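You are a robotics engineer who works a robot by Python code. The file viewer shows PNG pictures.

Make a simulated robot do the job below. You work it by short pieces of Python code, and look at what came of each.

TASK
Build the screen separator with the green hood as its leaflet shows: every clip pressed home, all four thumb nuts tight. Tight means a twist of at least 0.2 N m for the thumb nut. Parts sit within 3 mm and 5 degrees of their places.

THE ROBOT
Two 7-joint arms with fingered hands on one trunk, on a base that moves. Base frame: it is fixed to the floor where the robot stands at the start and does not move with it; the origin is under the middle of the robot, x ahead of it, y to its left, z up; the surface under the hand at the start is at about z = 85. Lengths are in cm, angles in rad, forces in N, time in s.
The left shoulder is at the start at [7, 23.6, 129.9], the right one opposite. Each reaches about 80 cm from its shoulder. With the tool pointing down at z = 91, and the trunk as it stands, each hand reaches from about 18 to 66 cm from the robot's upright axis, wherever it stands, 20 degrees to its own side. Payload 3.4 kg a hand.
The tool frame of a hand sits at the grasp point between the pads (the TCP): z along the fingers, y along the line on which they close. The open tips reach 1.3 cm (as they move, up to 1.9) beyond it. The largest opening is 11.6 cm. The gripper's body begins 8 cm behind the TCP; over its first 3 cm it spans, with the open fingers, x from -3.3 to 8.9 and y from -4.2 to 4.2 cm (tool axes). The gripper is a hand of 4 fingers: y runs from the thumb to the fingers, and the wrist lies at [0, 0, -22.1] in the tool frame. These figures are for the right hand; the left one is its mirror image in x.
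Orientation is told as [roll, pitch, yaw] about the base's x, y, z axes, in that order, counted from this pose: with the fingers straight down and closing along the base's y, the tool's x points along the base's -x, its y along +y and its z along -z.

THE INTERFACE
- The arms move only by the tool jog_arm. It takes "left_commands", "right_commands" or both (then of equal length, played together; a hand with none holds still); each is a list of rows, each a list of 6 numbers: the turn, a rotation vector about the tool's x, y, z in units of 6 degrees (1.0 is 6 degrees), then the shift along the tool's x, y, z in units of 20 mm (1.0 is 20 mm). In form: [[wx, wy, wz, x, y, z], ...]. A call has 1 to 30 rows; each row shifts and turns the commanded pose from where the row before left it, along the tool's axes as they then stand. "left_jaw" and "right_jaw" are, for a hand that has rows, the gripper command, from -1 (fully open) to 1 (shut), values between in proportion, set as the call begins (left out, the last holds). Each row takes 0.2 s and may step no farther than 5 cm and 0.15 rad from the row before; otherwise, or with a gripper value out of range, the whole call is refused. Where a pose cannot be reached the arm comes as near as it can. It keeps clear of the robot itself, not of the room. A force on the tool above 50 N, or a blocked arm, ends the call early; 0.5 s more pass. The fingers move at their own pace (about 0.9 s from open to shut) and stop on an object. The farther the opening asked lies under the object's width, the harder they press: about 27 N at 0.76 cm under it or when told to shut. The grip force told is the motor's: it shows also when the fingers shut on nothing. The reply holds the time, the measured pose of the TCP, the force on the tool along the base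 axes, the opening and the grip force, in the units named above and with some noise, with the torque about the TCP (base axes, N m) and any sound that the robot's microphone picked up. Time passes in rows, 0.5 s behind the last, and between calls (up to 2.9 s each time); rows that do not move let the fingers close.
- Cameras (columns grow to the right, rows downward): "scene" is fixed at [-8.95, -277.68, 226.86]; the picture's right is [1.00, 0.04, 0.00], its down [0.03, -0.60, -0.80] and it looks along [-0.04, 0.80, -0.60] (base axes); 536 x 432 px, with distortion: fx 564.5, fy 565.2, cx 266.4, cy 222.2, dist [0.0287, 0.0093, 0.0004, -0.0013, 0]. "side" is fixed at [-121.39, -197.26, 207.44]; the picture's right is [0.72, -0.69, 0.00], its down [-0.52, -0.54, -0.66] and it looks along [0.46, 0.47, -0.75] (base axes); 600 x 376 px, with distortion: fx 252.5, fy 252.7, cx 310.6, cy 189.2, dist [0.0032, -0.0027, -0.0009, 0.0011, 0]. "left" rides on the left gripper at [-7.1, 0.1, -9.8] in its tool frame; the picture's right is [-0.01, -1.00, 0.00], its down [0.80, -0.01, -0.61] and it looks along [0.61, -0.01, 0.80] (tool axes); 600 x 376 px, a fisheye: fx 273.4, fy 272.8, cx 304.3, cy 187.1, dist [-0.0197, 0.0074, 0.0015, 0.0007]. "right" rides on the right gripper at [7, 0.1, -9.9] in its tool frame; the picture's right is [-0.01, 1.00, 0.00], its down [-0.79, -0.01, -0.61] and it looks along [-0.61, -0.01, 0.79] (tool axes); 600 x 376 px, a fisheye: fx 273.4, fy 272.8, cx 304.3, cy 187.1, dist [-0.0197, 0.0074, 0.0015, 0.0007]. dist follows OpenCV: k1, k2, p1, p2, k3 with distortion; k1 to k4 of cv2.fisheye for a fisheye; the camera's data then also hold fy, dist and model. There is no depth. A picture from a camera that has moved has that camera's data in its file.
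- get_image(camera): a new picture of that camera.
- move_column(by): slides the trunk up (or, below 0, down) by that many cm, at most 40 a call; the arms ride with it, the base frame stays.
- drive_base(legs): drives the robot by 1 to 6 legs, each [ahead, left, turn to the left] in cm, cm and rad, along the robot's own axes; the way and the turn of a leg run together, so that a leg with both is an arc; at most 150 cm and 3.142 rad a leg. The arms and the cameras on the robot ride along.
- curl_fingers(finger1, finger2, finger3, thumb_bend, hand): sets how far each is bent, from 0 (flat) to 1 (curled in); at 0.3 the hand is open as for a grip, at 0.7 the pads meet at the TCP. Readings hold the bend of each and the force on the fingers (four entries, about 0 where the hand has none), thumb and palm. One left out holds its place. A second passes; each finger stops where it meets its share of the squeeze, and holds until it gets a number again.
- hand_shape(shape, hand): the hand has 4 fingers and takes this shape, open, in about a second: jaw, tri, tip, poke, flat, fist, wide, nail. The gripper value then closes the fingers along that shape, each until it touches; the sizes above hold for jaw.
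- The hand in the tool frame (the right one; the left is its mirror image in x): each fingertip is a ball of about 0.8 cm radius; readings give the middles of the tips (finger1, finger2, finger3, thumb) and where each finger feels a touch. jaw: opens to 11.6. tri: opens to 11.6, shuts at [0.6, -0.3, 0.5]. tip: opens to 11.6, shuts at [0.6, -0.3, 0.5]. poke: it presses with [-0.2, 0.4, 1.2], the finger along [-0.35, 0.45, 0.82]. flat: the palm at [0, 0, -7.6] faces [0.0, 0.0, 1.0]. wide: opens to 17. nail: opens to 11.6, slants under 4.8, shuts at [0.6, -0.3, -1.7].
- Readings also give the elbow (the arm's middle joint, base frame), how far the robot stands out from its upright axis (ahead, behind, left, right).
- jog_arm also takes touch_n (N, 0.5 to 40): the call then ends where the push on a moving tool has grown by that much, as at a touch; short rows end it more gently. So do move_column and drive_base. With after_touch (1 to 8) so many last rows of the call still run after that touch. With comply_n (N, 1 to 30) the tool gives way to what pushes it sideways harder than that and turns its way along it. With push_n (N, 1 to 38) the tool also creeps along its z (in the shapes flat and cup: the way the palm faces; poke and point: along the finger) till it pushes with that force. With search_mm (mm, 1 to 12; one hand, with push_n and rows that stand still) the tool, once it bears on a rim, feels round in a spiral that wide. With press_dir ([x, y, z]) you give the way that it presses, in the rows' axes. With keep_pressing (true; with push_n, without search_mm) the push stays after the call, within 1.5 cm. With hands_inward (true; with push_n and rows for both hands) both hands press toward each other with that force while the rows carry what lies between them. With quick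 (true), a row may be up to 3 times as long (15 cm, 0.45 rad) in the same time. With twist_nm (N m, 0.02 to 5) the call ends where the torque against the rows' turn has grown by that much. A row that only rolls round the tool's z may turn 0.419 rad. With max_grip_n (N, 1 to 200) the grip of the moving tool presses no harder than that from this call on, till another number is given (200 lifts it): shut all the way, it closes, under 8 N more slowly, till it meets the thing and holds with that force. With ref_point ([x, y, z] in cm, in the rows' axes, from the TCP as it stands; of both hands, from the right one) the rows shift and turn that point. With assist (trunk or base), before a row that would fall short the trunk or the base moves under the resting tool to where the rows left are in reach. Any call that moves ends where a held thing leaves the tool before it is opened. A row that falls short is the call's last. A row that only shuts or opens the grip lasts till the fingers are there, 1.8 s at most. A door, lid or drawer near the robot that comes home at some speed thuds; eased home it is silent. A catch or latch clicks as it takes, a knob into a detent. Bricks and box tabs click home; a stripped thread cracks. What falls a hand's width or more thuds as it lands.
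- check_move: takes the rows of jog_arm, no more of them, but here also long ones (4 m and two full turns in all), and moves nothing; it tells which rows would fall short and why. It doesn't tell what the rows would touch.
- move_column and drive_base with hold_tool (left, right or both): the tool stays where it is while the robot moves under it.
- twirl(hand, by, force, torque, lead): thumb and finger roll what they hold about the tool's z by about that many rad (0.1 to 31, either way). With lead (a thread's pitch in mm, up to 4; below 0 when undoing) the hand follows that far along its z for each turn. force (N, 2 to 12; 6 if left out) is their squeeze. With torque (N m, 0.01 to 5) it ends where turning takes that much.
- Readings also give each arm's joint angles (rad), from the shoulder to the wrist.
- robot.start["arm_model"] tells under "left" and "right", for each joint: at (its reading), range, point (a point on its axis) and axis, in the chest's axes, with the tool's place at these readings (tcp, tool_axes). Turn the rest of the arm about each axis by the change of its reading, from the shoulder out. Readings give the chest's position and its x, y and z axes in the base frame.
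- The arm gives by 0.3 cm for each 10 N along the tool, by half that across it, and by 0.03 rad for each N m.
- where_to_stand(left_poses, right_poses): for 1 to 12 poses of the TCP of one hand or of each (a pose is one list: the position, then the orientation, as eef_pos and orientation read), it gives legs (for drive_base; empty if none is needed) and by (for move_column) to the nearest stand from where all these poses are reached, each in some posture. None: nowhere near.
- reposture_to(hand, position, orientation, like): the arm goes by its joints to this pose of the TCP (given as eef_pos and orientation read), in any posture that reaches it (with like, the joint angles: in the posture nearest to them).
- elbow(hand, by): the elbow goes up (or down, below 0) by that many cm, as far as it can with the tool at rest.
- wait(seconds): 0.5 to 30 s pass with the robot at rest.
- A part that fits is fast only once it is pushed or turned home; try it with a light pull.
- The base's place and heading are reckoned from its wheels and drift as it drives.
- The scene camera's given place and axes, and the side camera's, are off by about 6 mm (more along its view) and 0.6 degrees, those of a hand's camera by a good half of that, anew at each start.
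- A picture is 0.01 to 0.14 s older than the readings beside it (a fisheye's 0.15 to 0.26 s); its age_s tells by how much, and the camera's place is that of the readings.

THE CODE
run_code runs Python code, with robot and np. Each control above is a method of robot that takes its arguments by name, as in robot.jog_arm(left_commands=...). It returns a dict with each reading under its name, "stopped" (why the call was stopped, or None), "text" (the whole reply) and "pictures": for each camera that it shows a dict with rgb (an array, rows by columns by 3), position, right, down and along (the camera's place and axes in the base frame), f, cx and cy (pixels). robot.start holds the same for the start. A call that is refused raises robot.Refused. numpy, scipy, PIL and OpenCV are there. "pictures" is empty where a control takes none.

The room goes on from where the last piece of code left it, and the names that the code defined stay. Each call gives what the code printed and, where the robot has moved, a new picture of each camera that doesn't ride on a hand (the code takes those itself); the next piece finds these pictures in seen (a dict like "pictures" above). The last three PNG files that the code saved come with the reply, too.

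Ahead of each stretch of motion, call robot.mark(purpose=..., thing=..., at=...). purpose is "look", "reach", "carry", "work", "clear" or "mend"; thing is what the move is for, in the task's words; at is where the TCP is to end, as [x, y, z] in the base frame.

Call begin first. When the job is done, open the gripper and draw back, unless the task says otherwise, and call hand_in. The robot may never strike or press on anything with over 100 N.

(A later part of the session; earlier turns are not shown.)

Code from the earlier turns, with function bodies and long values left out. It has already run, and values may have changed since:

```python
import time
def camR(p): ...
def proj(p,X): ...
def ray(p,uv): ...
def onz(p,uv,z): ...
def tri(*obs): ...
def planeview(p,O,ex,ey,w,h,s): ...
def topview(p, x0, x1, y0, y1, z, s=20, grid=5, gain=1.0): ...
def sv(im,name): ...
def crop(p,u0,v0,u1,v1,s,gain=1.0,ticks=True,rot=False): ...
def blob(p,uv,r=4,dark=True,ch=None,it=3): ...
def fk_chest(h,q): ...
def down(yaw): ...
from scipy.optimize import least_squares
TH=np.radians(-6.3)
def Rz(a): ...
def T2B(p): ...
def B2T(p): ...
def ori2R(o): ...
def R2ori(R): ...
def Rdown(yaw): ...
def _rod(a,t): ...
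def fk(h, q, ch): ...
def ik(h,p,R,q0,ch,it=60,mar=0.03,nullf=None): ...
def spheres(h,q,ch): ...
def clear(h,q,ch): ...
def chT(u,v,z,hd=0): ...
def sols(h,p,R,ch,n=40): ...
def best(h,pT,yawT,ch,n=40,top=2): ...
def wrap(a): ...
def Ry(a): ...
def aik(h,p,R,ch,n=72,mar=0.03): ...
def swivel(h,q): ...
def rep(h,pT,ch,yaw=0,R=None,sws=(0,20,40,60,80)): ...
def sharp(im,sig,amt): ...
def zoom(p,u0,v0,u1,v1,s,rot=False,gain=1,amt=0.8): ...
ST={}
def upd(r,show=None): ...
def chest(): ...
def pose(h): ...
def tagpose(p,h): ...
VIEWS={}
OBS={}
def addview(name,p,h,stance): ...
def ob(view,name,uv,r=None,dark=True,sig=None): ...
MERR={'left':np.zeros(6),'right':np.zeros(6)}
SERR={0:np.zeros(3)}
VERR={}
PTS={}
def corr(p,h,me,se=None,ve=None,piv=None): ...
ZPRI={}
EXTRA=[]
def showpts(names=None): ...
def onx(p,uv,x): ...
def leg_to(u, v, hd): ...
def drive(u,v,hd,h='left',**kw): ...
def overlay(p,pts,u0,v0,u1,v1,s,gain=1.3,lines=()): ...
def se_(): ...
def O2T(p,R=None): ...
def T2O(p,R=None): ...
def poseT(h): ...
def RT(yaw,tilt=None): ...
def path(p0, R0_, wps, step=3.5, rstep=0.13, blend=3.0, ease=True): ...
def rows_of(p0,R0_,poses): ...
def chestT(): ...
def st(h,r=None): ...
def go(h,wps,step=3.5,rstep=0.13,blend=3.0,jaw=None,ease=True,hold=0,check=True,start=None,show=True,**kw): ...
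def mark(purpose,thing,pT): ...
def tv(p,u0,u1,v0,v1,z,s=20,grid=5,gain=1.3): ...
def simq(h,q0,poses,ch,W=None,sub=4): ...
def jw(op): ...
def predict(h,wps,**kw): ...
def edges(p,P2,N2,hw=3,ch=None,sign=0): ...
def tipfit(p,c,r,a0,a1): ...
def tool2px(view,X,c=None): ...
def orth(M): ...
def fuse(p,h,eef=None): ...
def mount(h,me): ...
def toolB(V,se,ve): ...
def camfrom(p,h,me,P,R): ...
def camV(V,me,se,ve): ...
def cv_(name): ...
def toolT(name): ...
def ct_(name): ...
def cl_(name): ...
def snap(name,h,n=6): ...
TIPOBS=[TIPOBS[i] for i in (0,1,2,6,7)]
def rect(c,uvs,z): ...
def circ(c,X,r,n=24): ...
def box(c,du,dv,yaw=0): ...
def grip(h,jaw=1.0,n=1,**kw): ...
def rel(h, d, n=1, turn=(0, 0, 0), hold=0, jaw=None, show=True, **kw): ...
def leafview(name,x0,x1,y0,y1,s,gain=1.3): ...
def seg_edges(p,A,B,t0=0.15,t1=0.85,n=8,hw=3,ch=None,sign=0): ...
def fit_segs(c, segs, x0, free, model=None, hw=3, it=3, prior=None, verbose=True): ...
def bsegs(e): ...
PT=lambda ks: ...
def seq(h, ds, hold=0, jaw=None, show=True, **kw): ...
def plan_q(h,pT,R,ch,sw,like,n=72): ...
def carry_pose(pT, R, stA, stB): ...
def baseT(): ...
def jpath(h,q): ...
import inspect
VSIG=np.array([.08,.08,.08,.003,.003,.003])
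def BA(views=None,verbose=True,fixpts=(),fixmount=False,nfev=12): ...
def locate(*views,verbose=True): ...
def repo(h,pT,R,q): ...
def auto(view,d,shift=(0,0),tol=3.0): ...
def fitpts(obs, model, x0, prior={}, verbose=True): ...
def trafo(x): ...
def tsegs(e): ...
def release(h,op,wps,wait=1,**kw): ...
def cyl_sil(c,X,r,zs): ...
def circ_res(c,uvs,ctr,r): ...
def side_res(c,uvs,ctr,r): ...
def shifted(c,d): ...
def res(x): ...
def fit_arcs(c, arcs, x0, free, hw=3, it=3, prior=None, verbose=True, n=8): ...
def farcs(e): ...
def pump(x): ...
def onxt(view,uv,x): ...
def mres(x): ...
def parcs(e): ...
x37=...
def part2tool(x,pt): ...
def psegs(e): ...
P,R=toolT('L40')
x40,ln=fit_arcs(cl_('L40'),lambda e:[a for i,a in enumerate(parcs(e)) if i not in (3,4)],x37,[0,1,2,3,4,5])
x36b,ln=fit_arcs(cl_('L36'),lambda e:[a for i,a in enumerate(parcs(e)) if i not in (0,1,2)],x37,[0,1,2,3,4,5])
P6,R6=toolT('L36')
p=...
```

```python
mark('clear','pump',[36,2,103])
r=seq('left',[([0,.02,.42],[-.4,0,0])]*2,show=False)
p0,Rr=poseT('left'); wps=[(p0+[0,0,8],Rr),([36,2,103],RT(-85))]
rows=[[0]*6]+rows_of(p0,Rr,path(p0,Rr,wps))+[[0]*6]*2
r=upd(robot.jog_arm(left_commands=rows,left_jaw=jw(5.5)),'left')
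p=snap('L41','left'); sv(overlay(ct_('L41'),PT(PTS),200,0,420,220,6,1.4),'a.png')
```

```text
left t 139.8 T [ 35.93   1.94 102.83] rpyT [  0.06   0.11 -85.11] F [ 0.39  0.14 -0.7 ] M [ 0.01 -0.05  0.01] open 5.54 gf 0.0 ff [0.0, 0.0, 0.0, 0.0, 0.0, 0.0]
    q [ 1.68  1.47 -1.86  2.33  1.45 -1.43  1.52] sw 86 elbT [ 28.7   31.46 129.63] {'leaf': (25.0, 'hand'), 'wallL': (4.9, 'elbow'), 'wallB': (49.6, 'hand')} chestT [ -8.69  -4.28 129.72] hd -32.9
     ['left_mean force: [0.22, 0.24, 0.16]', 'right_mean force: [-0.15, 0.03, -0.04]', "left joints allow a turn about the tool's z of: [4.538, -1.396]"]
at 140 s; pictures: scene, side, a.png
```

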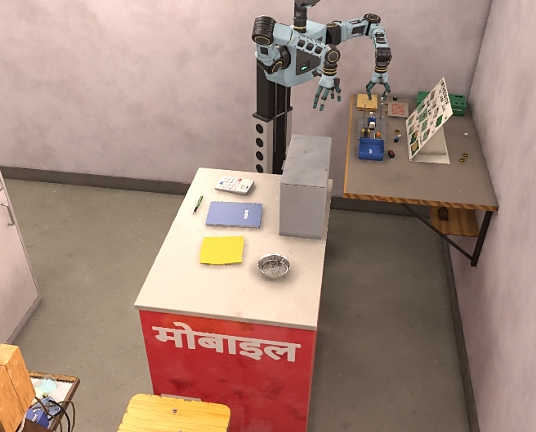

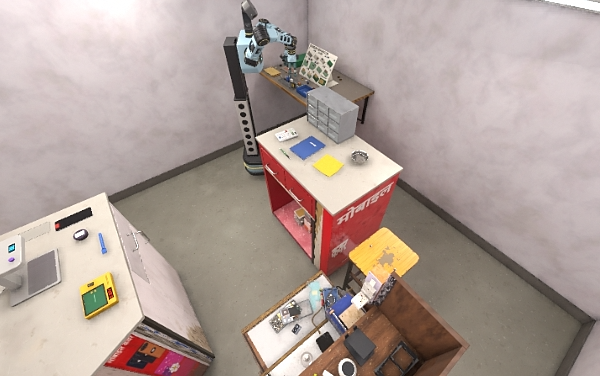

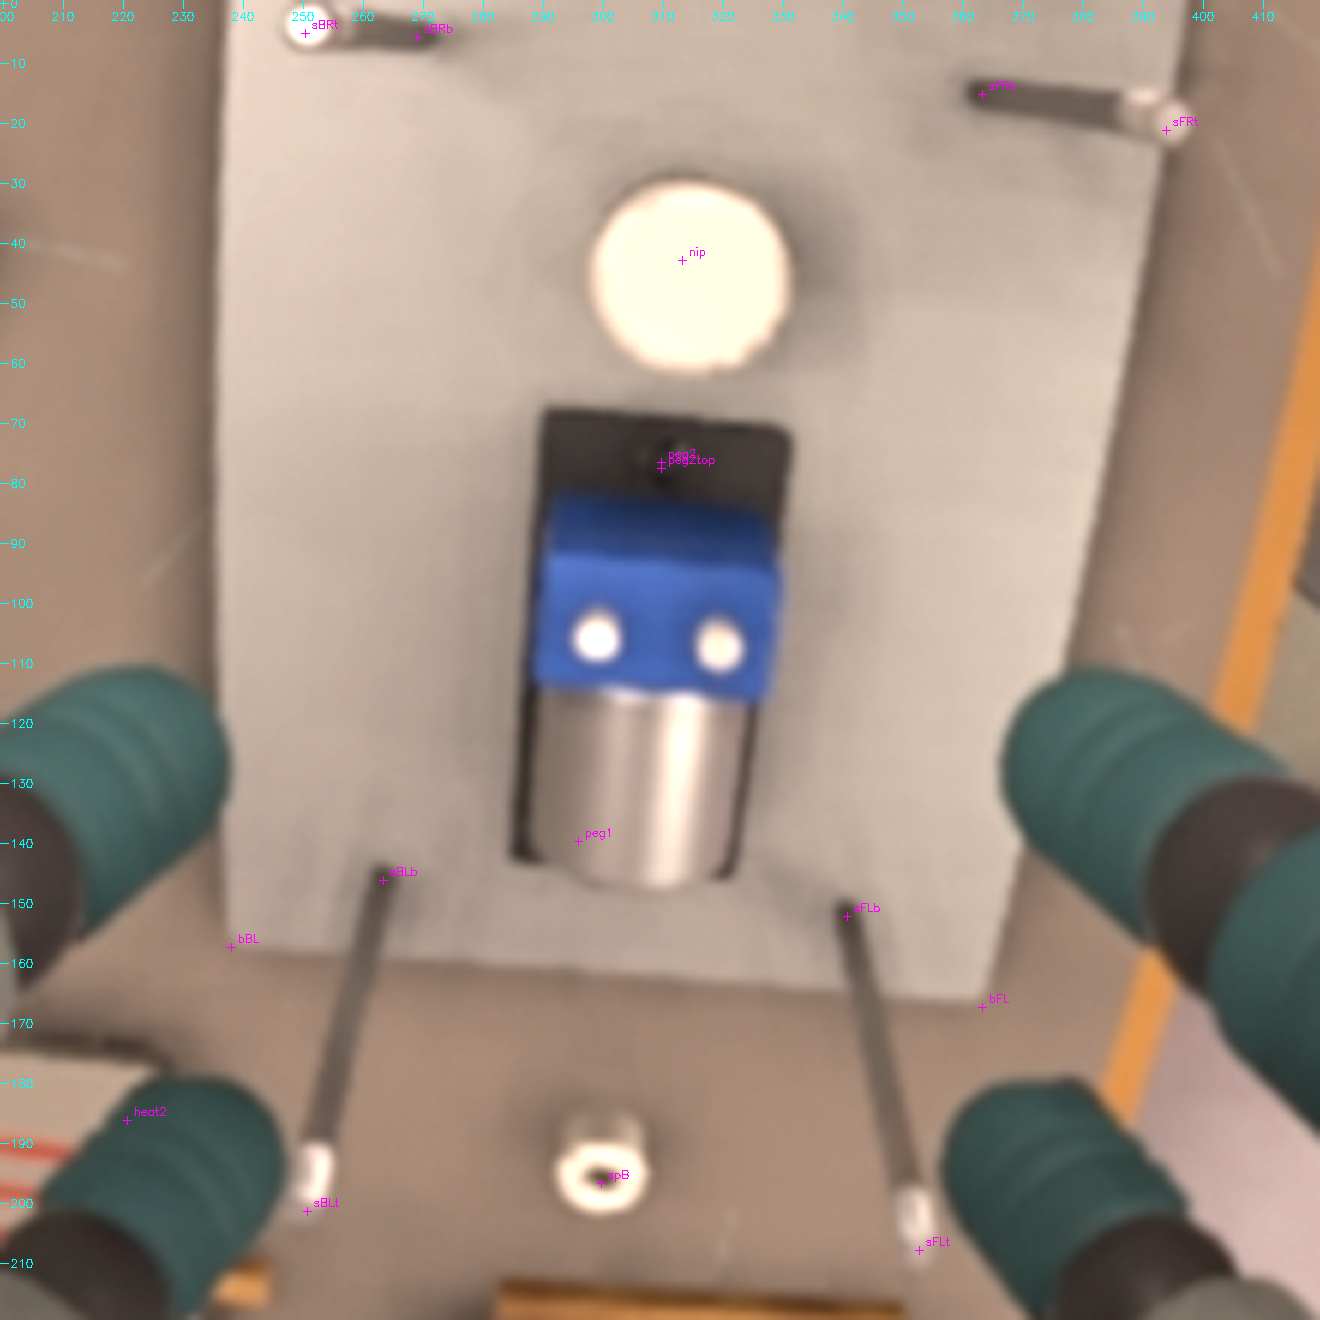

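```python
for k,uv in dict(sBRt=(250.7,3.8),sFRt=(394.3,19.8),sFRb=(363,14.8),sBRb=(270,5.3),sBLb=(263.6,145.5),sFLb=(340.7,151.3),sBLt=(250.8,199.5),sFLt=(352.5,207)).items(): ob('L41',k,uv)
ob('L41','spB',(299.6,195.5),3.5); auto('L41',{'gold2':3,'gold3':3,'gold1':2.5,'gold4':2.5,'nutA':4,'heat1':2.5})
OBS['L38'].pop('peg2top'); VIEWS['L37']['stance']=9
STALE={'L3':2,'L4':3,'L5':2,'L8':2,'L9':3,'L14':3,'L16':3,'L19':3,'L20':3,'L27':3,'L29':3,'L37':4,'L32':2,'L35':2}
src=inspect.getsource(BA) if 0 else None
def BA(views=None,verbose=True,fixpts=(),fixmount=False,nfev=12):
    from scipy.sparse import lil_matrix
    views=views or list(VIEWS); cnt={}
    for v in views:
        for k in OBS[v]: cnt[k]=cnt.get(k,0)+1
    fixpts=[k for k in fixpts if k in PTS]
    names=[k for k in cnt if (cnt[k]>=2 or k in ZPRI) and k not in fixpts]
    for k in names:
        if k not in PTS:
            o=[(cv_(v),OBS[v][k][0]) for v in views if k in OBS[v]]
            PTS[k]=onz(*o[0],ZPRI[k][0]) if k in ZPRI else tri(*o)[0]
    views=[v for v in views if any(k in names or k in fixpts for k in OBS[v])]
    sts=sorted({VIEWS[v]['stance'] for v in views}-{0}); M0={h:MERR[h].copy() for h in MERR}; S0={s:SERR[s].copy() for s in sts}
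    nm=0 if fixmount else 12
    x0=np.r_[np.r_[MERR['left'],MERR['right']][:nm],np.ravel([SERR.get(s,np.zeros(3)) for s in sts]),np.ravel([VERR.get(v,np.zeros(6)) for v in views]),np.ravel([PTS[k] for k in names])]
    n1=nm+3*len(sts); n2=n1+6*len(views)
    def unpack(x):
        me=M0 if fixmount else {'left':x[:6],'right':x[6:12]}; se={0:np.zeros(3)}; se.update({s:x[nm+3*i:nm+3+3*i] for i,s in enumerate(sts)})
        ve={v:x[n1+6*i:n1+6*i+6] for i,v in enumerate(views)}; P={k:x[n2+3*i:n2+3*i+3] for i,k in enumerate(names)}
        for k in fixpts: P[k]=PTS[k]
        return me,se,ve,P
    ks={v:[k for k in OBS[v] if k in names or k in fixpts] for v in views}
    U={v:np.array([OBS[v][k][0] for k in ks[v]]) for v in views}; SG={v:np.array([OBS[v][k][1] for k in ks[v]])[:,None] for v in views}
    cache={}
    def res(x,det=False):
        me,se,ve,P=unpack(x); out=[]; D={}
        for h in ([] if fixmount else me):
            out.append(me[h]/np.array([.3,.3,.35,.006,.006,.006]))
            tb=[t for t in TIPOBS if t[0]==h]
            if tb:
                e=proj(camfrom(VIEWS['L0']['p'],h,me[h],np.zeros(3),np.eye(3)),np.array([t[1] for t in tb]))-np.array([t[2] for t in tb]); out.append(e.ravel()/1.0); D['tips'+h]=e
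        for s in sts: out.append((se[s]-S0[s])/np.array([1.0,1.0,.015]))
        for v in views:
            V=VIEWS[v]; out.append(ve[v]/(VSIG*STALE.get(v,1)))
            X=np.array([P[k] for k in ks[v]]); key=np.r_[me[V['h']],se[V['stance']],ve[v],X.ravel()].tobytes()
            if (v,key) not in cache: cache[(v,key)]=proj(camV(V,me[V['h']],se[V['stance']],ve[v]),X)-U[v]
            e=cache[(v,key)]; D[v]=e; out.append((e/SG[v]).ravel())
        for k in ZPRI:
            if k in names: out.append([(P[k][2]-ZPRI[k][0])/ZPRI[k][1]])
        for f in EXTRA:
            try: out.append(np.ravel(f(P,me)))
            except KeyError: pass
        return D if det else np.concatenate(out)
    s=least_squares(res,x0,loss='soft_l1',f_scale=2.0,x_scale='jac',max_nfev=nfev)
    me,se,ve,P=unpack(s.x); MERR.update(me); SERR.update(se); VERR.update(ve); PTS.update(P)
    if verbose:
        D=res(s.x,True); cov=np.linalg.pinv(s.jac.T@s.jac); sd=np.sqrt(np.diag(cov))
        if not fixmount:
            for i,h in enumerate(me): print(h,np.round(me[h],4).tolist(),'sd',np.round(sd[6*i:6*i+6],4).tolist())
        print({k:np.round(se[k],4).tolist() for k in sts})
        for v in D:
            if v.startswith('tips'): print(v,np.round(D[v],1).tolist())
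            else: print(v,'rms %.2f'%np.sqrt((D[v]**2).mean()),np.round(ve[v],3).tolist(),[(k,np.round(e,1).tolist()) for k,e in zip(ks[v],D[v]) if np.linalg.norm(e)>1.2])
VSIG=np.array([.07,.07,.07,.002,.002,.002])
for k in ['r1','r2','r3','r4','p1','p2','p3','p4','filt','peg2top']:
    if k.startswith('f') or k.startswith('peg'):
        for v in OBS: OBS[v].pop(k,None)
        PTS.pop(k,None)
t0=time.time(); BA(); print(time.time()-t0); showpts()
c=ct_('L41'); print('pump nipples',onz(c,blob(VIEWS['L41']['p'],(299,106),5,False),90.45),onz(c,blob(VIEWS['L41']['p'],(319.4,107.4),5,False),90.45))
```

```text
[('gold2', [-0.2, -0.8]), ('gold3', [0.1, -0.9]), ('gold1', [0.1, -0.6]), ('gold4', [-0.0, -0.7]), ('nutA', [0.4, -0.5]), ('heat1', [-0.2, -0.5])]
left [0.0905, 0.5488, -0.1127, -0.0006, 0.0012, 0.0001] sd [0.0304, 0.0271, 0.0725, 0.0012, 0.0016, 0.0019]
right [-0.0551, -0.4769, 0.1829, -0.0018, -0.0059, -0.0025] sd [0.1117, 0.1393, 0.1224, 0.0024, 0.0025, 0.0024]
{1: [-0.3058, -0.2523, -0.0106], 2: [-0.0997, -0.0637, -0.0024], 3: [-0.4623, -0.0019, -0.0108], 4: [-0.1482, -0.0752, -0.0092], 5: [-0.2354, 0.0758, -0.012], 6: [0.0576, -0.0353, -0.0097], 7: [-0.5226, 0.0194, -0.0056], 9: [0.1043, 0.0954, -0.0106]}
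tipsleft [[-1.7, -0.2], [-0.5, 0.1], [-0.9, 2.6], [2.5, -0.9], [-1.4, 0.2], [1.0, -0.8], [1.4, 0.4]]
L0 rms 0.17 [0.047, 0.028, 0.003, 0.0, -0.0, 0.0] []
R0 rms 0.25 [-0.055, 0.025, -0.024, 0.0, -0.0, 0.001] []
L1 rms 0.30 [0.005, -0.055, -0.042, 0.001, -0.001, 0.001] []
L2 rms 0.16 [-0.033, -0.002, 0.017, -0.0, 0.001, 0.0] []
R2 rms 0.33 [0.012, -0.049, 0.006, 0.001, -0.0, -0.0] []
L3 rms 0.26 [-0.03, 0.197, -0.071, 0.001, -0.001, -0.001] []
L4 rms 0.13 [0.078, -0.006, 0.19, 0.001, 0.001, -0.001] []
L5 rms 0.14 [0.078, 0.032, 0.011, 0.0, 0.001, -0.003] []
L8 rms 0.15 [-0.026, 0.033, 0.004, -0.004, 0.001, 0.0] []
L9 rms 0.16 [-0.03, 0.012, -0.015, -0.001, -0.001, -0.002] []
L11 rms 0.22 [0.012, -0.002, 0.057, -0.0, -0.0, 0.001] []
L14 rms 0.16 [-0.019, -0.065, -0.255, -0.004, -0.0, -0.007] []
L15 rms 0.15 [0.001, -0.009, -0.073, -0.001, -0.001, -0.0] []
L16 rms 0.01 [-0.002, 0.084, 0.03, 0.001, -0.0, 0.0] []
L19 rms 0.11 [-0.045, -0.041, 0.011, 0.001, 0.001, -0.001] []
L20 rms 0.20 [0.096, -0.05, 0.291, -0.001, -0.0, -0.0] []
L27 rms 0.20 [-0.049, 0.092, -0.185, 0.0, 0.001, 0.001] []
L28 rms 0.06 [0.0, 0.0, -0.066, 0.0, -0.001, 0.0] []
L32 rms 0.08 [0.001, 0.0, 0.036, -0.001, -0.001, 0.0] []
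L34 rms 0.08 [-0.029, 0.001, 0.068, -0.0, 0.001, -0.0] []
L35 rms 0.06 [0.124, -0.003, -0.065, 0.0, -0.0, 0.001] []
L37 rms 0.10 [0.244, -0.299, 0.274, 0.001, -0.003, -0.016] []
L38 rms 0.08 [-0.03, -0.008, 0.024, 0.0, 0.001, -0.0] []
L40 rms 0.00 [0.008, -0.004, -0.005, -0.0, -0.0, -0.0] []
L41 rms 0.14 [0.007, 0.03, 0.031, 0.0, 0.0, 0.001] []
8.695488452911377
gold1 [36.72 39.21 86.52] | gold2 [36.97 23.79 86.53] | gold3 [28.16 23.66 86.5 ] | gold4 [27.91 39.09 86.52] | heat1 [45.52 31.86 86.24] | heat2 [45.2  16.45 86.21] | nutA [48.66 -1.22 85.87] | spA [49.65 -7.04 86.28] | spB [35.05 17.13 86.28] | spC [41.22 37.67 86.27] | heat3 [54.31 31.65 86.24] | heat4 [53.99 16.26 86.23] | peg1 [36.14  9.05 86.42] | bBL [42.77 12.22 85.84] | bFL [27.85 12.12 86.02] | sBLb [39.74 10.44 85.95] | sFLb [30.92 10.4  85.95] | sFLt [30.92 10.34 95.58] | leafBL [53.6  11.58 85.64] | peg2 [35.36  1.84 86.41] | wBL [40.74 -7.32 86.32] | wBR [ 40.76 -12.6   86.13] | wFR [ 36.86 -12.6   86.14] | wFL [36.83 -7.34 86.19] | kBL [34.41 -7.38 86.09] | kBR [ 34.45 -12.49  86.1 ] | kFR [ 29.96 -12.52  86.1 ] | kFL [29.91 -7.4  86.17] | nip [35.37 -1.6  86.39] | sBLt [39.64 10.36 95.59] | sFRb [30.98 -5.02 85.94] | sFRt [30.95 -4.98 95.59] | sBRb [39.8  -4.97 85.95] | sBRt [39.77 -4.94 95.62] | bBR [ 42.89 -13.72  85.88] | leafBR [ 53.85 -30.27  85.62] | leafTR [ 69.1  -30.06 111.43] | bFR [ 27.9  -13.79  85.83] | hFR [77.09 26.85 91.05] | hBR [77.64 35.67 91.04] | hFL [61.8  27.76 91.07] | hcFL [59.83 24.79 90.93] | hcBR [86.66 38.02 91.11] | hbFL [59.82 25.07 84.71] | shaft [82.8  31.51 91.87] | spD [83.9   0.35 86.29] | pn1 [82.   -9.65 89.54] | pn2 [ 80.32 -10.31  89.54] | footBL [72.88 11.68 85.52] | nut3 [75.34 19.49 85.83] | r1 [81.26 11.15 86.76] | r2 [79.6  11.14 86.74] | r3 [79.58 13.2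  86.72] | r4 [81.26 13.2  86.74] | p1 [82.26  9.71 85.04] | p2 [78.65  9.65 85.14] | p3 [78.65 14.66 85.13] | p4 [82.21 14.71 85.1 ] | nut1 [ 81.13 -20.78  85.96] | nut2 [ 79.08 -26.05  85.94] | hBL [62.11 36.97 90.74] | 
pump nipples [36.19  3.69 90.45] [34.41  3.66 90.45]
at 140 s; pictures: none, as the robot has not moved
```

```python
def simpath(h,q0,ch,p0,R0_,wps,**kw):
    ps=[(np.array(p0,float),R0_)]+path(p0,R0_,wps,**kw); psB=[(T2B(p),Rz(TH)@R) for p,R in ps]
    qs=simq(h,q0,psB,ch); cl=[clear(h,q,ch) for q in qs]
    err=np.linalg.norm(fk(h,qs[-1],ch)[0]-psB[-1][0])
    print('  q',qs[-1],'sw %.0f'%swivel(h,qs[-1]),{k:min(c[k] for c in cl) for k in cl[0]},'maxq4 %.2f'%max(q[3] for q in qs),'err %.1f'%err); return qs
q0=np.array(ST['left_joint angles']); P0,R0_=poseT('left')
for H in [(12,-12,-30),(14,-14,-30),(16,-12,-35),(12,-14,-20)]:
    ch=chT(H[0]+.3,H[1],130,np.radians(H[2])); p1,R1=carry_pose(P0,R0_,H,baseT()); print(H,p1)
    qs=simpath('left',q0,ch,p1,R1,[([57,22,104],RT(-35)),([71,31,101],RT(-3.3)),([73.2,31.4,88.5],RT(-3.3))])
    qs=simpath('left',qs[-1],ch,[73.2,31.4,88.5],RT(-3.3),[([73.2,30.5,100.5],RT(-3.3)),([66,27,100.5],RT(-3.3))])
    F_=(-10,H[1]+2,H[2]); ch=chT(F_[0]+.3,F_[1],130,np.radians(F_[2])); p2,R2=carry_pose([66,27,100.5],RT(-3.3),F_,H); print('   after drive',p2)
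    qs=simpath('left',qs[-1],ch,p2,R2,[([35.4,-.75,100.5],RT(-89.8)),([35.4,-.75,89.3],RT(-89.8))])
```

```text
(12, -12, -30) [ 56.33  -3.39 102.83]
  q [ 1.47  1.42 -2.28  0.92  2.13 -0.95  1.35] sw 47 {'leaf': (4.3, 'cam'), 'wallL': (4.0, 'elbow'), 'wallB': (5.2, 'cam')} maxq4 2.37 err 0.4
  q [ 1.79  1.97 -1.91  1.67  1.47 -1.44  1.76] sw 89 {'leaf': (11.0, 'hand'), 'wallL': (4.8, 'elbow'), 'wallB': (5.2, 'cam')} maxq4 1.67 err 0.4
   after drive [ 44.   29.  100.5]
  q [ 1.51  1.29 -2.14  2.09  1.21 -1.04  1.43] sw 73 {'leaf': (15.4, 'cam'), 'wallL': (2.7, 'elbow'), 'wallB': (34.8, 'cam')} maxq4 2.27 err 0.4
(14, -14, -30) [ 58.33  -5.39 102.83]
  q [ 1.58  1.49 -2.39  0.97  2.11 -0.93  1.33] sw 48 {'leaf': (4.1, 'cam'), 'wallL': (6.0, 'elbow'), 'wallB': (5.2, 'cam')} maxq4 2.40 err 0.4
  q [ 1.79  2.06 -1.9   1.7   1.45 -1.45  1.7 ] sw 90 {'leaf': (11.0, 'hand'), 'wallL': (6.4, 'elbow'), 'wallB': (5.2, 'cam')} maxq4 1.70 err 0.4
   after drive [ 42.   29.  100.5]
  q [ 1.53  1.37 -2.17  2.11  1.2  -1.04  1.37] sw 73 {'leaf': (16.6, 'cam'), 'wallL': (4.3, 'elbow'), 'wallB': (36.7, 'cam')} maxq4 2.29 err 0.4
(16, -12, -35) [ 60.91  -7.29 102.83]
  q [ 1.89  1.83 -2.43  1.2   1.71 -1.03  1.48] sw 67 {'leaf': (3.6, 'hand'), 'wallL': (5.5, 'elbow'), 'wallB': (5.2, 'cam')} maxq4 2.47 err 0.4
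  q [ 1.74  2.26 -1.84  1.84  1.43 -1.46  1.73] sw 91 {'leaf': (11.0, 'hand'), 'wallL': (5.7, 'elbow'), 'wallB': (5.2, 'cam')} maxq4 1.84 err 0.4
   after drive [ 40.   29.  100.5]
  q [ 1.51  1.45 -2.17  2.15  1.16 -1.04  1.43] sw 73 {'leaf': (17.7, 'cam'), 'wallL': (3.7, 'elbow'), 'wallB': (38.6, 'cam')} maxq4 2.35 err 0.4
(12, -14, -20) [ 54.16   2.18 102.83]
  q [ 1.26  1.11 -1.97  0.65  2.06 -1.06  1.3 ] sw 55 {'leaf': (4.7, 'cam'), 'wallL': (3.3, 'elbow'), 'wallB': (5.2, 'cam')} maxq4 2.32 err 0.4
  q [ 1.73  1.65 -1.93  1.55  1.56 -1.37  1.76] sw 83 {'leaf': (11.0, 'hand'), 'wallL': (4.9, 'elbow'), 'wallB': (5.2, 'cam')} maxq4 1.55 err 0.4
   after drive [ 44.   29.  100.5]
  q [ 1.47  1.07 -2.06  1.97  1.28 -1.07  1.33] sw 75 {'leaf': (15.4, 'cam'), 'wallL': (2.8, 'elbow'), 'wallB': (34.8, 'cam')} maxq4 2.14 err 0.4
at 140 s; pictures: none, as the robot has not moved
```

```python
import inspect
from PIL import Image
for c in ['scene','side','left']:
    p=robot.get_image(camera=c)['pictures'][c]
    Image.fromarray(p['rgb']).resize((p['rgb'].shape[1]*2,p['rgb'].shape[0]*2),Image.LANCZOS).save(c+'_now.png')
```

```text
at 140 s; pictures: scene_now.png, side_now.png, left_now.png
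```

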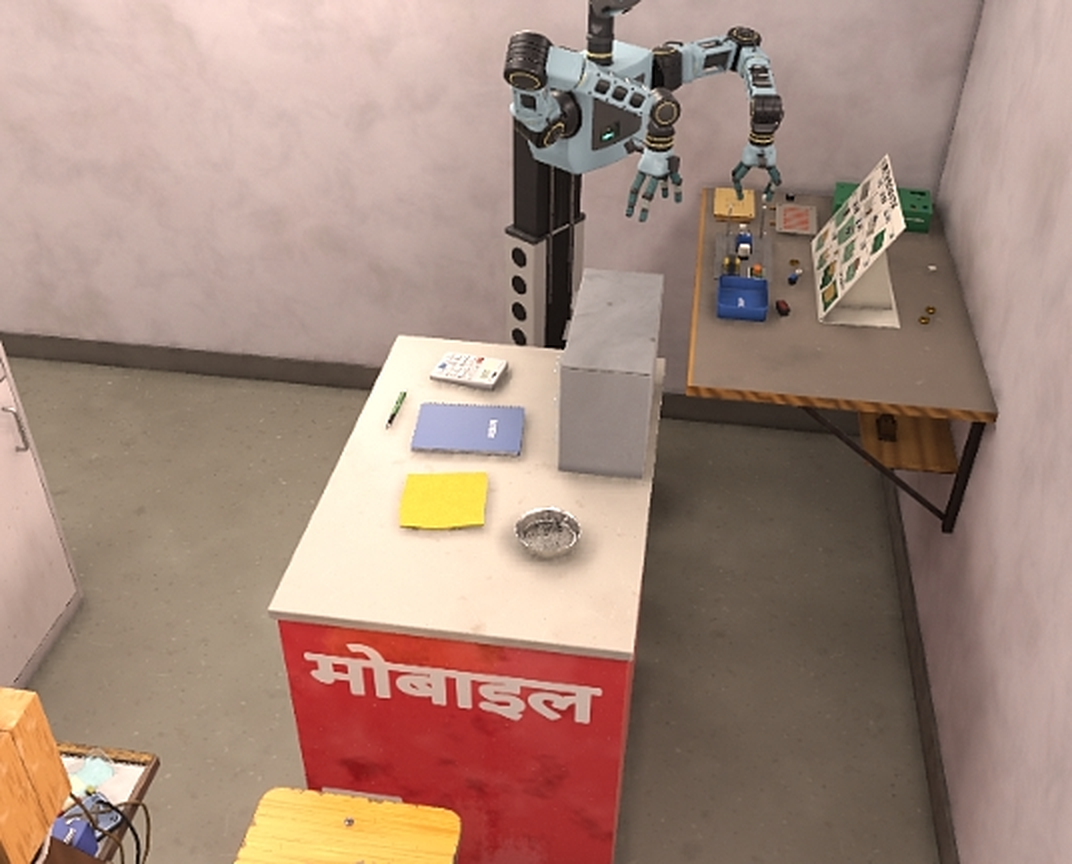

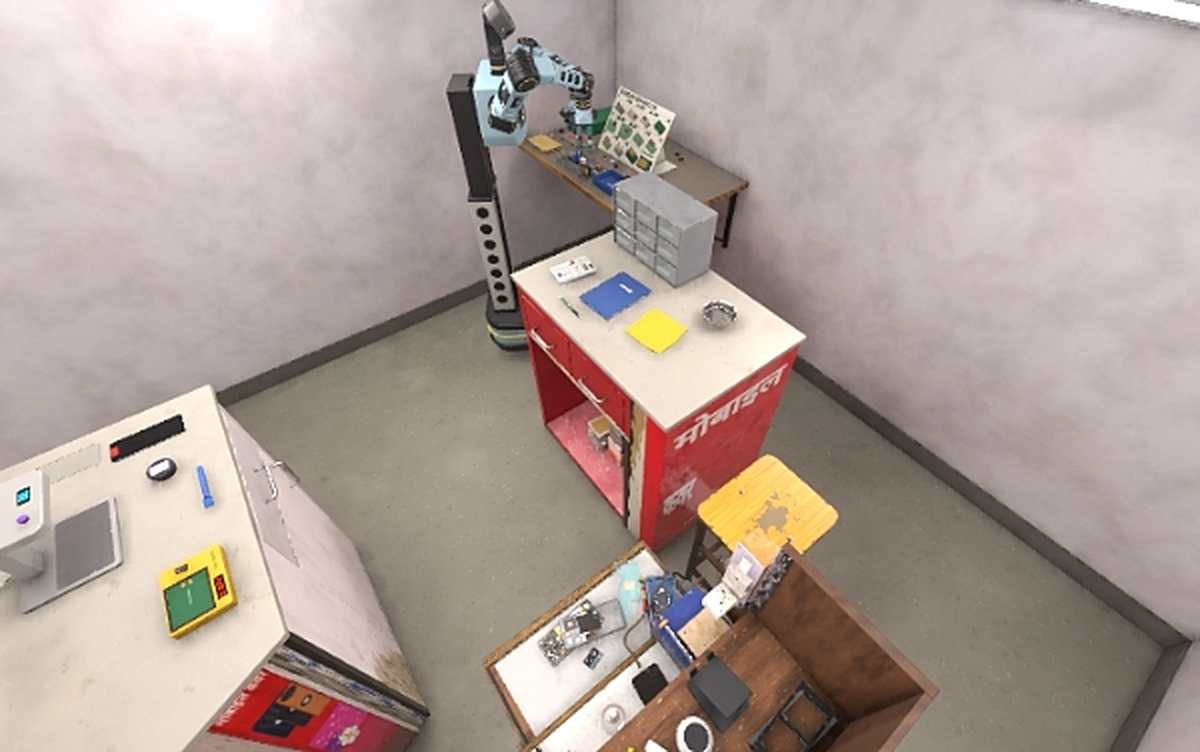

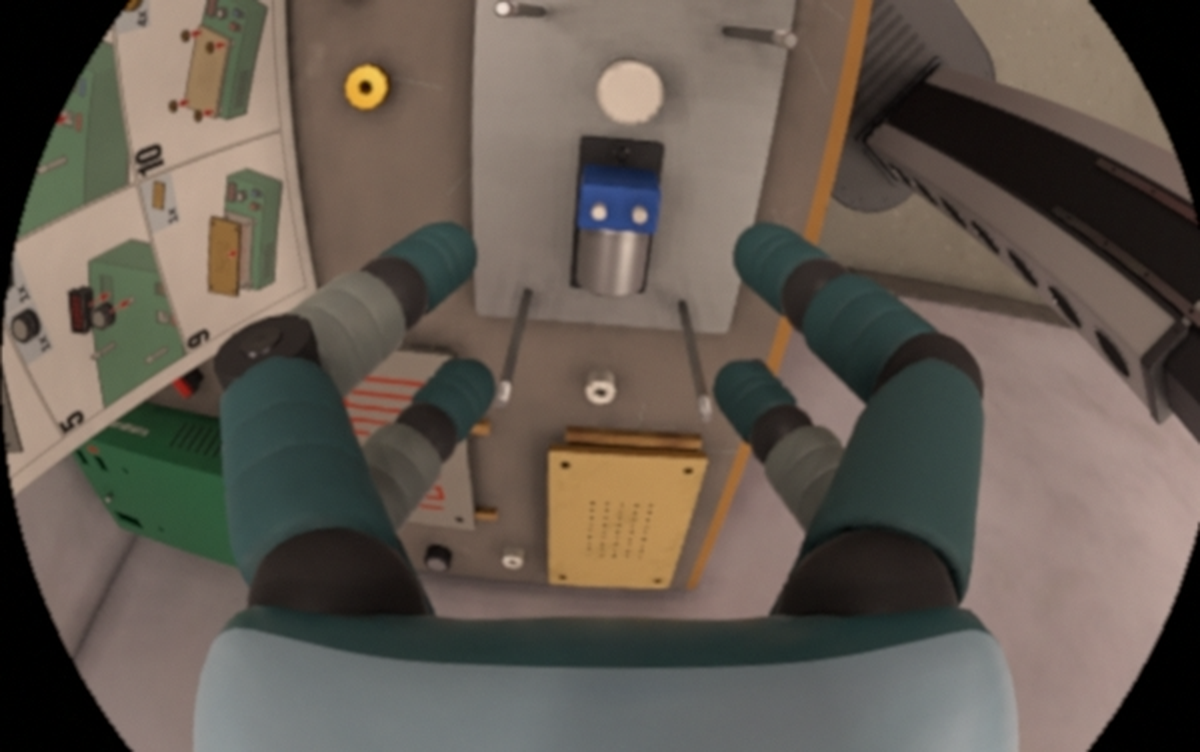

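```python
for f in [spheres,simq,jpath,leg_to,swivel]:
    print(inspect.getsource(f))
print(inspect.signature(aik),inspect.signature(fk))
print(np.linalg.norm(PTS['leafBR']-PTS['leafBL']),np.linalg.norm(PTS['leafBR']-PTS['leafTR']))
sv(leafview('L8',0,42,0,31,28),'lf.png')
sv(leafview('L32',0,42,0,31,28),'lf2.png')
```

```text
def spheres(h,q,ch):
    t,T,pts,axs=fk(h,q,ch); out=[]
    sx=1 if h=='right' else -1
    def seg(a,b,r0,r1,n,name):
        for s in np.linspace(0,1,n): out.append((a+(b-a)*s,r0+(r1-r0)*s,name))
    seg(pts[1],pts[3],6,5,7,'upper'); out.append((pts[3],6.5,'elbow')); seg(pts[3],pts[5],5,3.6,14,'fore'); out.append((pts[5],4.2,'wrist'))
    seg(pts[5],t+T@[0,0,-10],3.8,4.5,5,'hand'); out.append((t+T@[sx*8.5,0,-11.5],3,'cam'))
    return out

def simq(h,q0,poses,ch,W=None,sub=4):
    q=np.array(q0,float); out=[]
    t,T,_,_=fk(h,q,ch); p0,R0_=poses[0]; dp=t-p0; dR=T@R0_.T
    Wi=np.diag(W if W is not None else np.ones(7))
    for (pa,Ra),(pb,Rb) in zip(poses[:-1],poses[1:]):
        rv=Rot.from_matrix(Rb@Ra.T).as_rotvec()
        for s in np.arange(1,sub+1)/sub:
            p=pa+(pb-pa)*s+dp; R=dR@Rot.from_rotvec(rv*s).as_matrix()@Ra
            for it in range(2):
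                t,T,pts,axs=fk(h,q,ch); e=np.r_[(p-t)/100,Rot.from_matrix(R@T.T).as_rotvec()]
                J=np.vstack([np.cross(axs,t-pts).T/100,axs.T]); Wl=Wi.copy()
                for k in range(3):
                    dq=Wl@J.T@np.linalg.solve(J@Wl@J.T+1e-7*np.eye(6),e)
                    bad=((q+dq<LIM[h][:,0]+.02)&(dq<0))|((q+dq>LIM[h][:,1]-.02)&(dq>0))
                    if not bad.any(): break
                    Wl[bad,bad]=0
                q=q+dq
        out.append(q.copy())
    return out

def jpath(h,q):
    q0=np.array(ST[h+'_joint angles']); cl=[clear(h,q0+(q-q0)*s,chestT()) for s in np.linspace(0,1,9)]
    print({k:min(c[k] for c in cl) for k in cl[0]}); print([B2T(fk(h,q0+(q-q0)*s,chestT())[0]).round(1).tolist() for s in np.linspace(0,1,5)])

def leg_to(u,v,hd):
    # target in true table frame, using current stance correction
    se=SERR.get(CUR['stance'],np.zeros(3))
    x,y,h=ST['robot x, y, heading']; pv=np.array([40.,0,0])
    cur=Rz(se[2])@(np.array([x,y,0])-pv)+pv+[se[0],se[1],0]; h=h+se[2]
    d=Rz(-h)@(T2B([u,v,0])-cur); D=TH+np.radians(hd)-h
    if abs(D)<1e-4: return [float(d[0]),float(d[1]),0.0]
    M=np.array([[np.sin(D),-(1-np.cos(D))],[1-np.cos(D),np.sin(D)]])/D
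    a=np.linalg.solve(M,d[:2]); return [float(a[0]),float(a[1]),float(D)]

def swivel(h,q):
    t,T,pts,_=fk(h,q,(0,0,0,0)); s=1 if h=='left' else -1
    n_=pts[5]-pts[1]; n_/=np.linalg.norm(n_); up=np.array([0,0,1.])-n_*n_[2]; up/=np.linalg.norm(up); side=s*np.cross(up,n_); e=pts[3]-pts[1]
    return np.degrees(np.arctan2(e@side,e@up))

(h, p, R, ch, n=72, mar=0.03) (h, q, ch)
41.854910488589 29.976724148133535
at 140 s; pictures: lf.png, lf2.png
```

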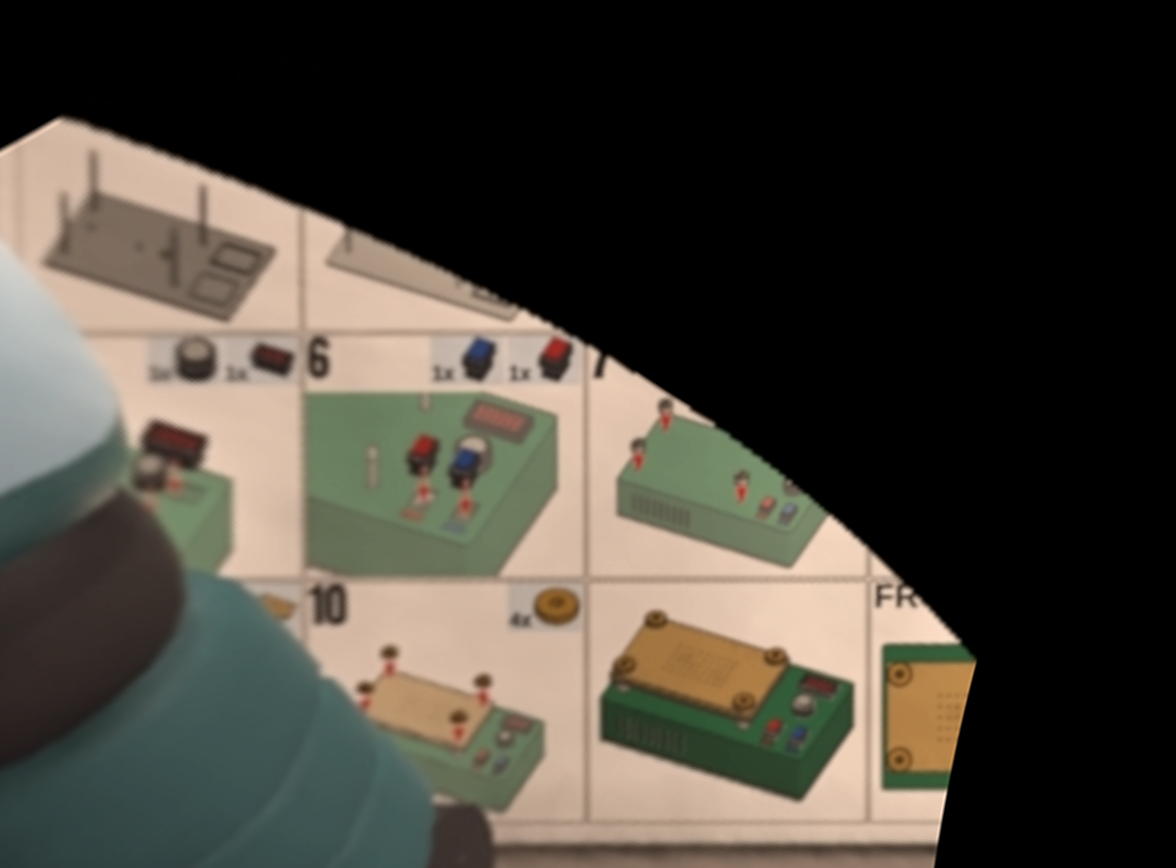

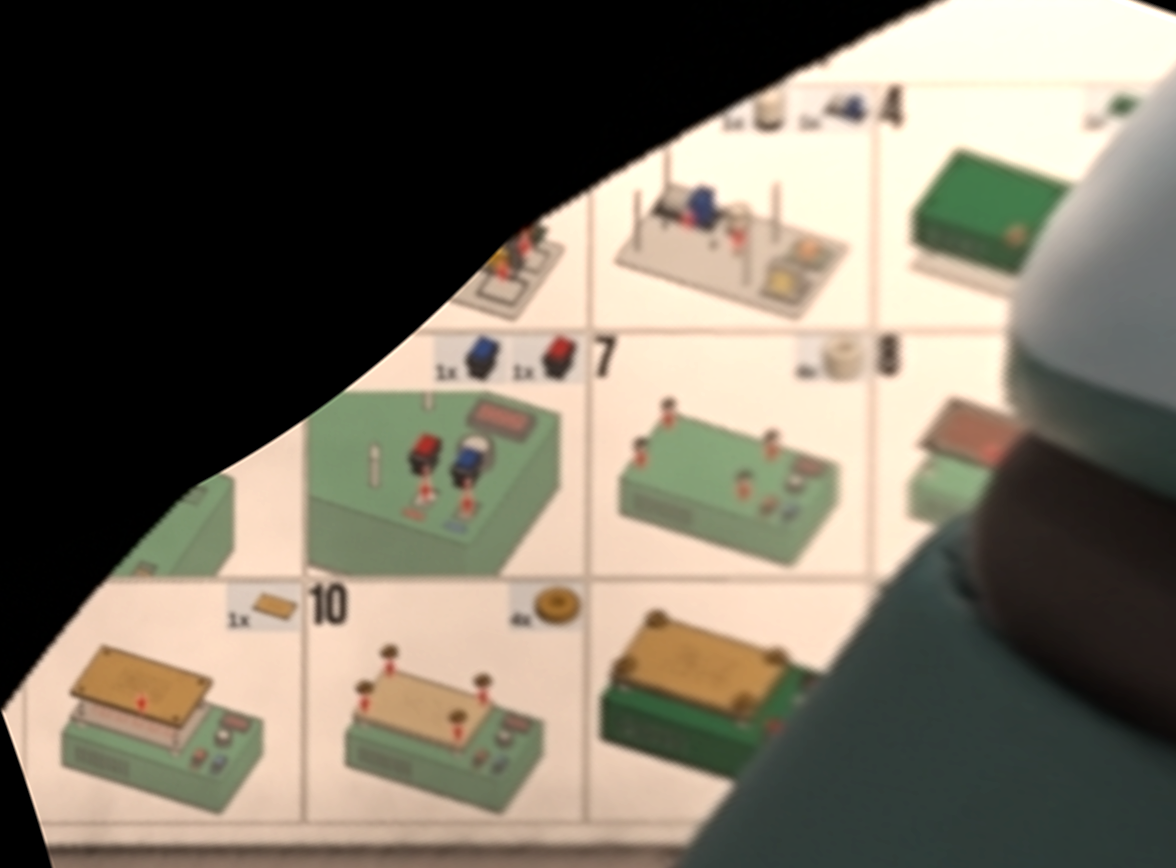

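```python
print(baseT(),poseT('left')[0]); st('left')
q0=ST['left_joint angles']; p0,R0_=poseT('left'); A=baseT()
print('right elbow',O2T(ST['right_elbow']),'right hand',poseT('right')[0],[ (k,ST[k]) for k in ST if 'stand' in k or 'out' in k])
for H in [(14,-14,-30),(15,-12,-30),(13,-12,-25)]:
  for pre,yw in [((35.9,1.9,102.8),-85),((33,10,104),-45),((34,16,104),-30)]:
    print('H',H,'pre',pre,yw)
    qs=simpath('left',q0,chestT(),p0,R0_,[(pre,RT(yw))])
    p1,R1=carry_pose(pre,RT(yw),H,A); ch=chT(H[0],H[1],chestT()[2],np.radians(H[2]))
    # during the drive
    cl=[clear('left',qs[-1],chT(A[0]+(H[0]-A[0])*s,A[1]+(H[1]-A[1])*s,chestT()[2],np.radians(A[2]+(H[2]-A[2])*s))) for s in np.linspace(0,1,6)]
    print('  lands',p1,{k:min(c[k] for c in cl) for k in cl[0]})
    qs2=simpath('left',qs[-1],ch,p1,R1,[((58,23,104),RT(-20)),((71,31,101),RT(-3.3)),((73.2,31.4,88.5),RT(-3.3))])
```

```text
(np.float64(-8.779728858640766), np.float64(-4.361204644825032), np.float64(-32.92553153085437)) [ 35.93   1.97 102.83]
left t 139.8 T [ 35.93   1.97 102.83] rpyT [  0.06   0.11 -85.18] F [ 0.39  0.14 -0.7 ] M [ 0.   -0.05  0.01] open 5.54 gf 0.0 ff [0.0, 0.0, 0.0, 0.0, 0.0, 0.0]
    q [ 1.68  1.47 -1.86  2.33  1.45 -1.43  1.52] sw 86 elbT [ 28.74  31.5  129.63] {'leaf': (25.0, 'hand'), 'wallL': (4.9, 'elbow'), 'wallB': (49.6, 'hand')} chestT [ -8.7   -4.19 129.72] hd -32.9
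right elbow [-15.54 -46.78 149.68] right hand [ 12.24 -39.37 116.89] [('stands out', [41.9, 26.3, 57.2, 46.7]), ("left joints allow a turn about the tool's z of", [4.538, -1.396])]
H (14, -14, -30) pre (35.9, 1.9, 102.8) -85
  q [ 1.68  1.47 -1.86  2.33  1.45 -1.43  1.52] sw 86 {'leaf': (25.0, 'hand'), 'wallL': (4.9, 'elbow'), 'wallB': (49.7, 'hand')} maxq4 2.33 err 0.3
  lands [ 58.3   -5.47 102.8 ] {'leaf': (5.7, 'hand'), 'wallL': (5.0, 'elbow'), 'wallB': (27.4, 'hand')}
  q [ 1.57  1.49 -2.39  0.97  2.11 -0.93  1.33] sw 48 {'leaf': (2.8, 'cam'), 'wallL': (6.0, 'elbow'), 'wallB': (5.5, 'cam')} maxq4 2.38 err 0.2
H (14, -14, -30) pre (33, 10, 104) -45
  q [ 2.56  2.16 -2.54  2.49  1.22 -1.91  1.89] sw 117 {'leaf': (24.7, 'cam'), 'wallL': (-0.1, 'elbow'), 'wallB': (47.6, 'cam')} maxq4 2.49 err 0.5
  lands [ 54.99   2.47 104.  ] {'leaf': (5.6, 'cam'), 'wallL': (1.8, 'elbow'), 'wallB': (25.4, 'cam')}
  q [ 2.69  2.15 -2.52  1.21  1.05 -1.48  1.4 ] sw 113 {'leaf': (3.2, 'cam'), 'wallL': (6.9, 'hand'), 'wallB': (6.5, 'cam')} maxq4 2.48 err 3.6
H (14, -14, -30) pre (34, 16, 104) -30
  q [ 1.69  2.11 -1.81  2.46  1.43 -1.53  1.99] sw 92 {'leaf': (23.2, 'cam'), 'wallL': (-2.7, 'elbow'), 'wallB': (45.7, 'cam')} maxq4 2.46 err 0.3
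  lands [ 55.68   8.52 104.  ] {'leaf': (4.4, 'cam'), 'wallL': (-2.5, 'elbow'), 'wallB': (23.9, 'cam')}
  q [ 1.57  1.49 -2.38  0.97  2.11 -0.93  1.33] sw 48 {'leaf': (3.4, 'cam'), 'wallL': (6.0, 'elbow'), 'wallB': (5.5, 'cam')} maxq4 2.44 err 0.2
H (15, -12, -30) pre (35.9, 1.9, 102.8) -85
  q [ 1.68  1.47 -1.86  2.33  1.45 -1.43  1.52] sw 86 {'leaf': (25.0, 'hand'), 'wallL': (4.9, 'elbow'), 'wallB': (49.7, 'hand')} maxq4 2.33 err 0.3
  lands [ 59.3   -3.47 102.8 ] {'leaf': (4.9, 'hand'), 'wallL': (5.0, 'elbow'), 'wallB': (26.4, 'hand')}
  q [ 1.65  1.57 -2.36  1.12  1.93 -0.94  1.47] sw 54 {'leaf': (2.6, 'cam'), 'wallL': (4.0, 'elbow'), 'wallB': (5.5, 'cam')} maxq4 2.40 err 0.2
H (15, -12, -30) pre (33, 10, 104) -45
  q [ 2.56  2.16 -2.54  2.49  1.22 -1.91  1.89] sw 117 {'leaf': (24.7, 'cam'), 'wallL': (-0.1, 'elbow'), 'wallB': (47.6, 'cam')} maxq4 2.49 err 0.5
  lands [ 55.99   4.47 104.  ] {'leaf': (4.7, 'cam'), 'wallL': (1.8, 'elbow'), 'wallB': (24.4, 'cam')}
  q [ 2.9   2.26 -2.54  1.2   0.86 -1.55  1.37] sw 126 {'leaf': (2.8, 'cam'), 'wallL': (6.9, 'hand'), 'wallB': (5.9, 'cam')} maxq4 2.49 err 1.3
H (15, -12, -30) pre (34, 16, 104) -30
  q [ 1.69  2.11 -1.81  2.46  1.43 -1.53  1.99] sw 92 {'leaf': (23.2, 'cam'), 'wallL': (-2.7, 'elbow'), 'wallB': (45.7, 'cam')} maxq4 2.46 err 0.3
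  lands [ 56.68  10.52 104.  ] {'leaf': (3.6, 'cam'), 'wallL': (-2.5, 'elbow'), 'wallB': (22.9, 'cam')}
  q [ 1.64  1.57 -2.36  1.12  1.93 -0.94  1.47] sw 54 {'leaf': (3.0, 'cam'), 'wallL': (4.0, 'elbow'), 'wallB': (5.5, 'cam')} maxq4 2.44 err 0.2
H (13, -12, -25) pre (35.9, 1.9, 102.8) -85
  q [ 1.68  1.47 -1.86  2.33  1.45 -1.43  1.52] sw 86 {'leaf': (25.0, 'hand'), 'wallL': (4.9, 'elbow'), 'wallB': (49.7, 'hand')} maxq4 2.33 err 0.3
  lands [ 56.39   0.36 102.8 ] {'leaf': (7.4, 'hand'), 'wallL': (5.0, 'elbow'), 'wallB': (28.9, 'cam')}
  q [ 1.4   1.34 -2.14  0.94  2.03 -0.97  1.42] sw 53 {'leaf': (3.3, 'cam'), 'wallL': (2.5, 'elbow'), 'wallB': (5.5, 'cam')} maxq4 2.34 err 0.2
H (13, -12, -25) pre (33, 10, 104) -45
  q [ 2.56  2.16 -2.54  2.49  1.22 -1.91  1.89] sw 117 {'leaf': (24.7, 'cam'), 'wallL': (-0.1, 'elbow'), 'wallB': (47.6, 'cam')} maxq4 2.49 err 0.5
  lands [ 52.4    7.98 104.  ] {'leaf': (7.4, 'cam'), 'wallL': (1.8, 'elbow'), 'wallB': (27.5, 'cam')}
  q [ 1.6   1.25 -2.51  0.9   2.25 -0.91  1.35] sw 41 {'leaf': (4.3, 'cam'), 'wallL': (5.3, 'elbow'), 'wallB': (5.0, 'cam')} maxq4 2.46 err 0.3
H (13, -12, -25) pre (34, 16, 104) -30
  q [ 1.69  2.11 -1.81  2.46  1.43 -1.53  1.99] sw 92 {'leaf': (23.2, 'cam'), 'wallL': (-2.7, 'elbow'), 'wallB': (45.7, 'cam')} maxq4 2.46 err 0.3
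  lands [ 52.56  14.07 104.  ] {'leaf': (6.8, 'cam'), 'wallL': (-2.5, 'elbow'), 'wallB': (26.7, 'cam')}
  q [ 1.4   1.34 -2.14  0.94  2.02 -0.97  1.42] sw 53 {'leaf': (5.3, 'cam'), 'wallL': (2.5, 'elbow'), 'wallB': (5.5, 'cam')} maxq4 2.41 err 0.2
at 140 s; pictures: none, as the robot has not moved
```

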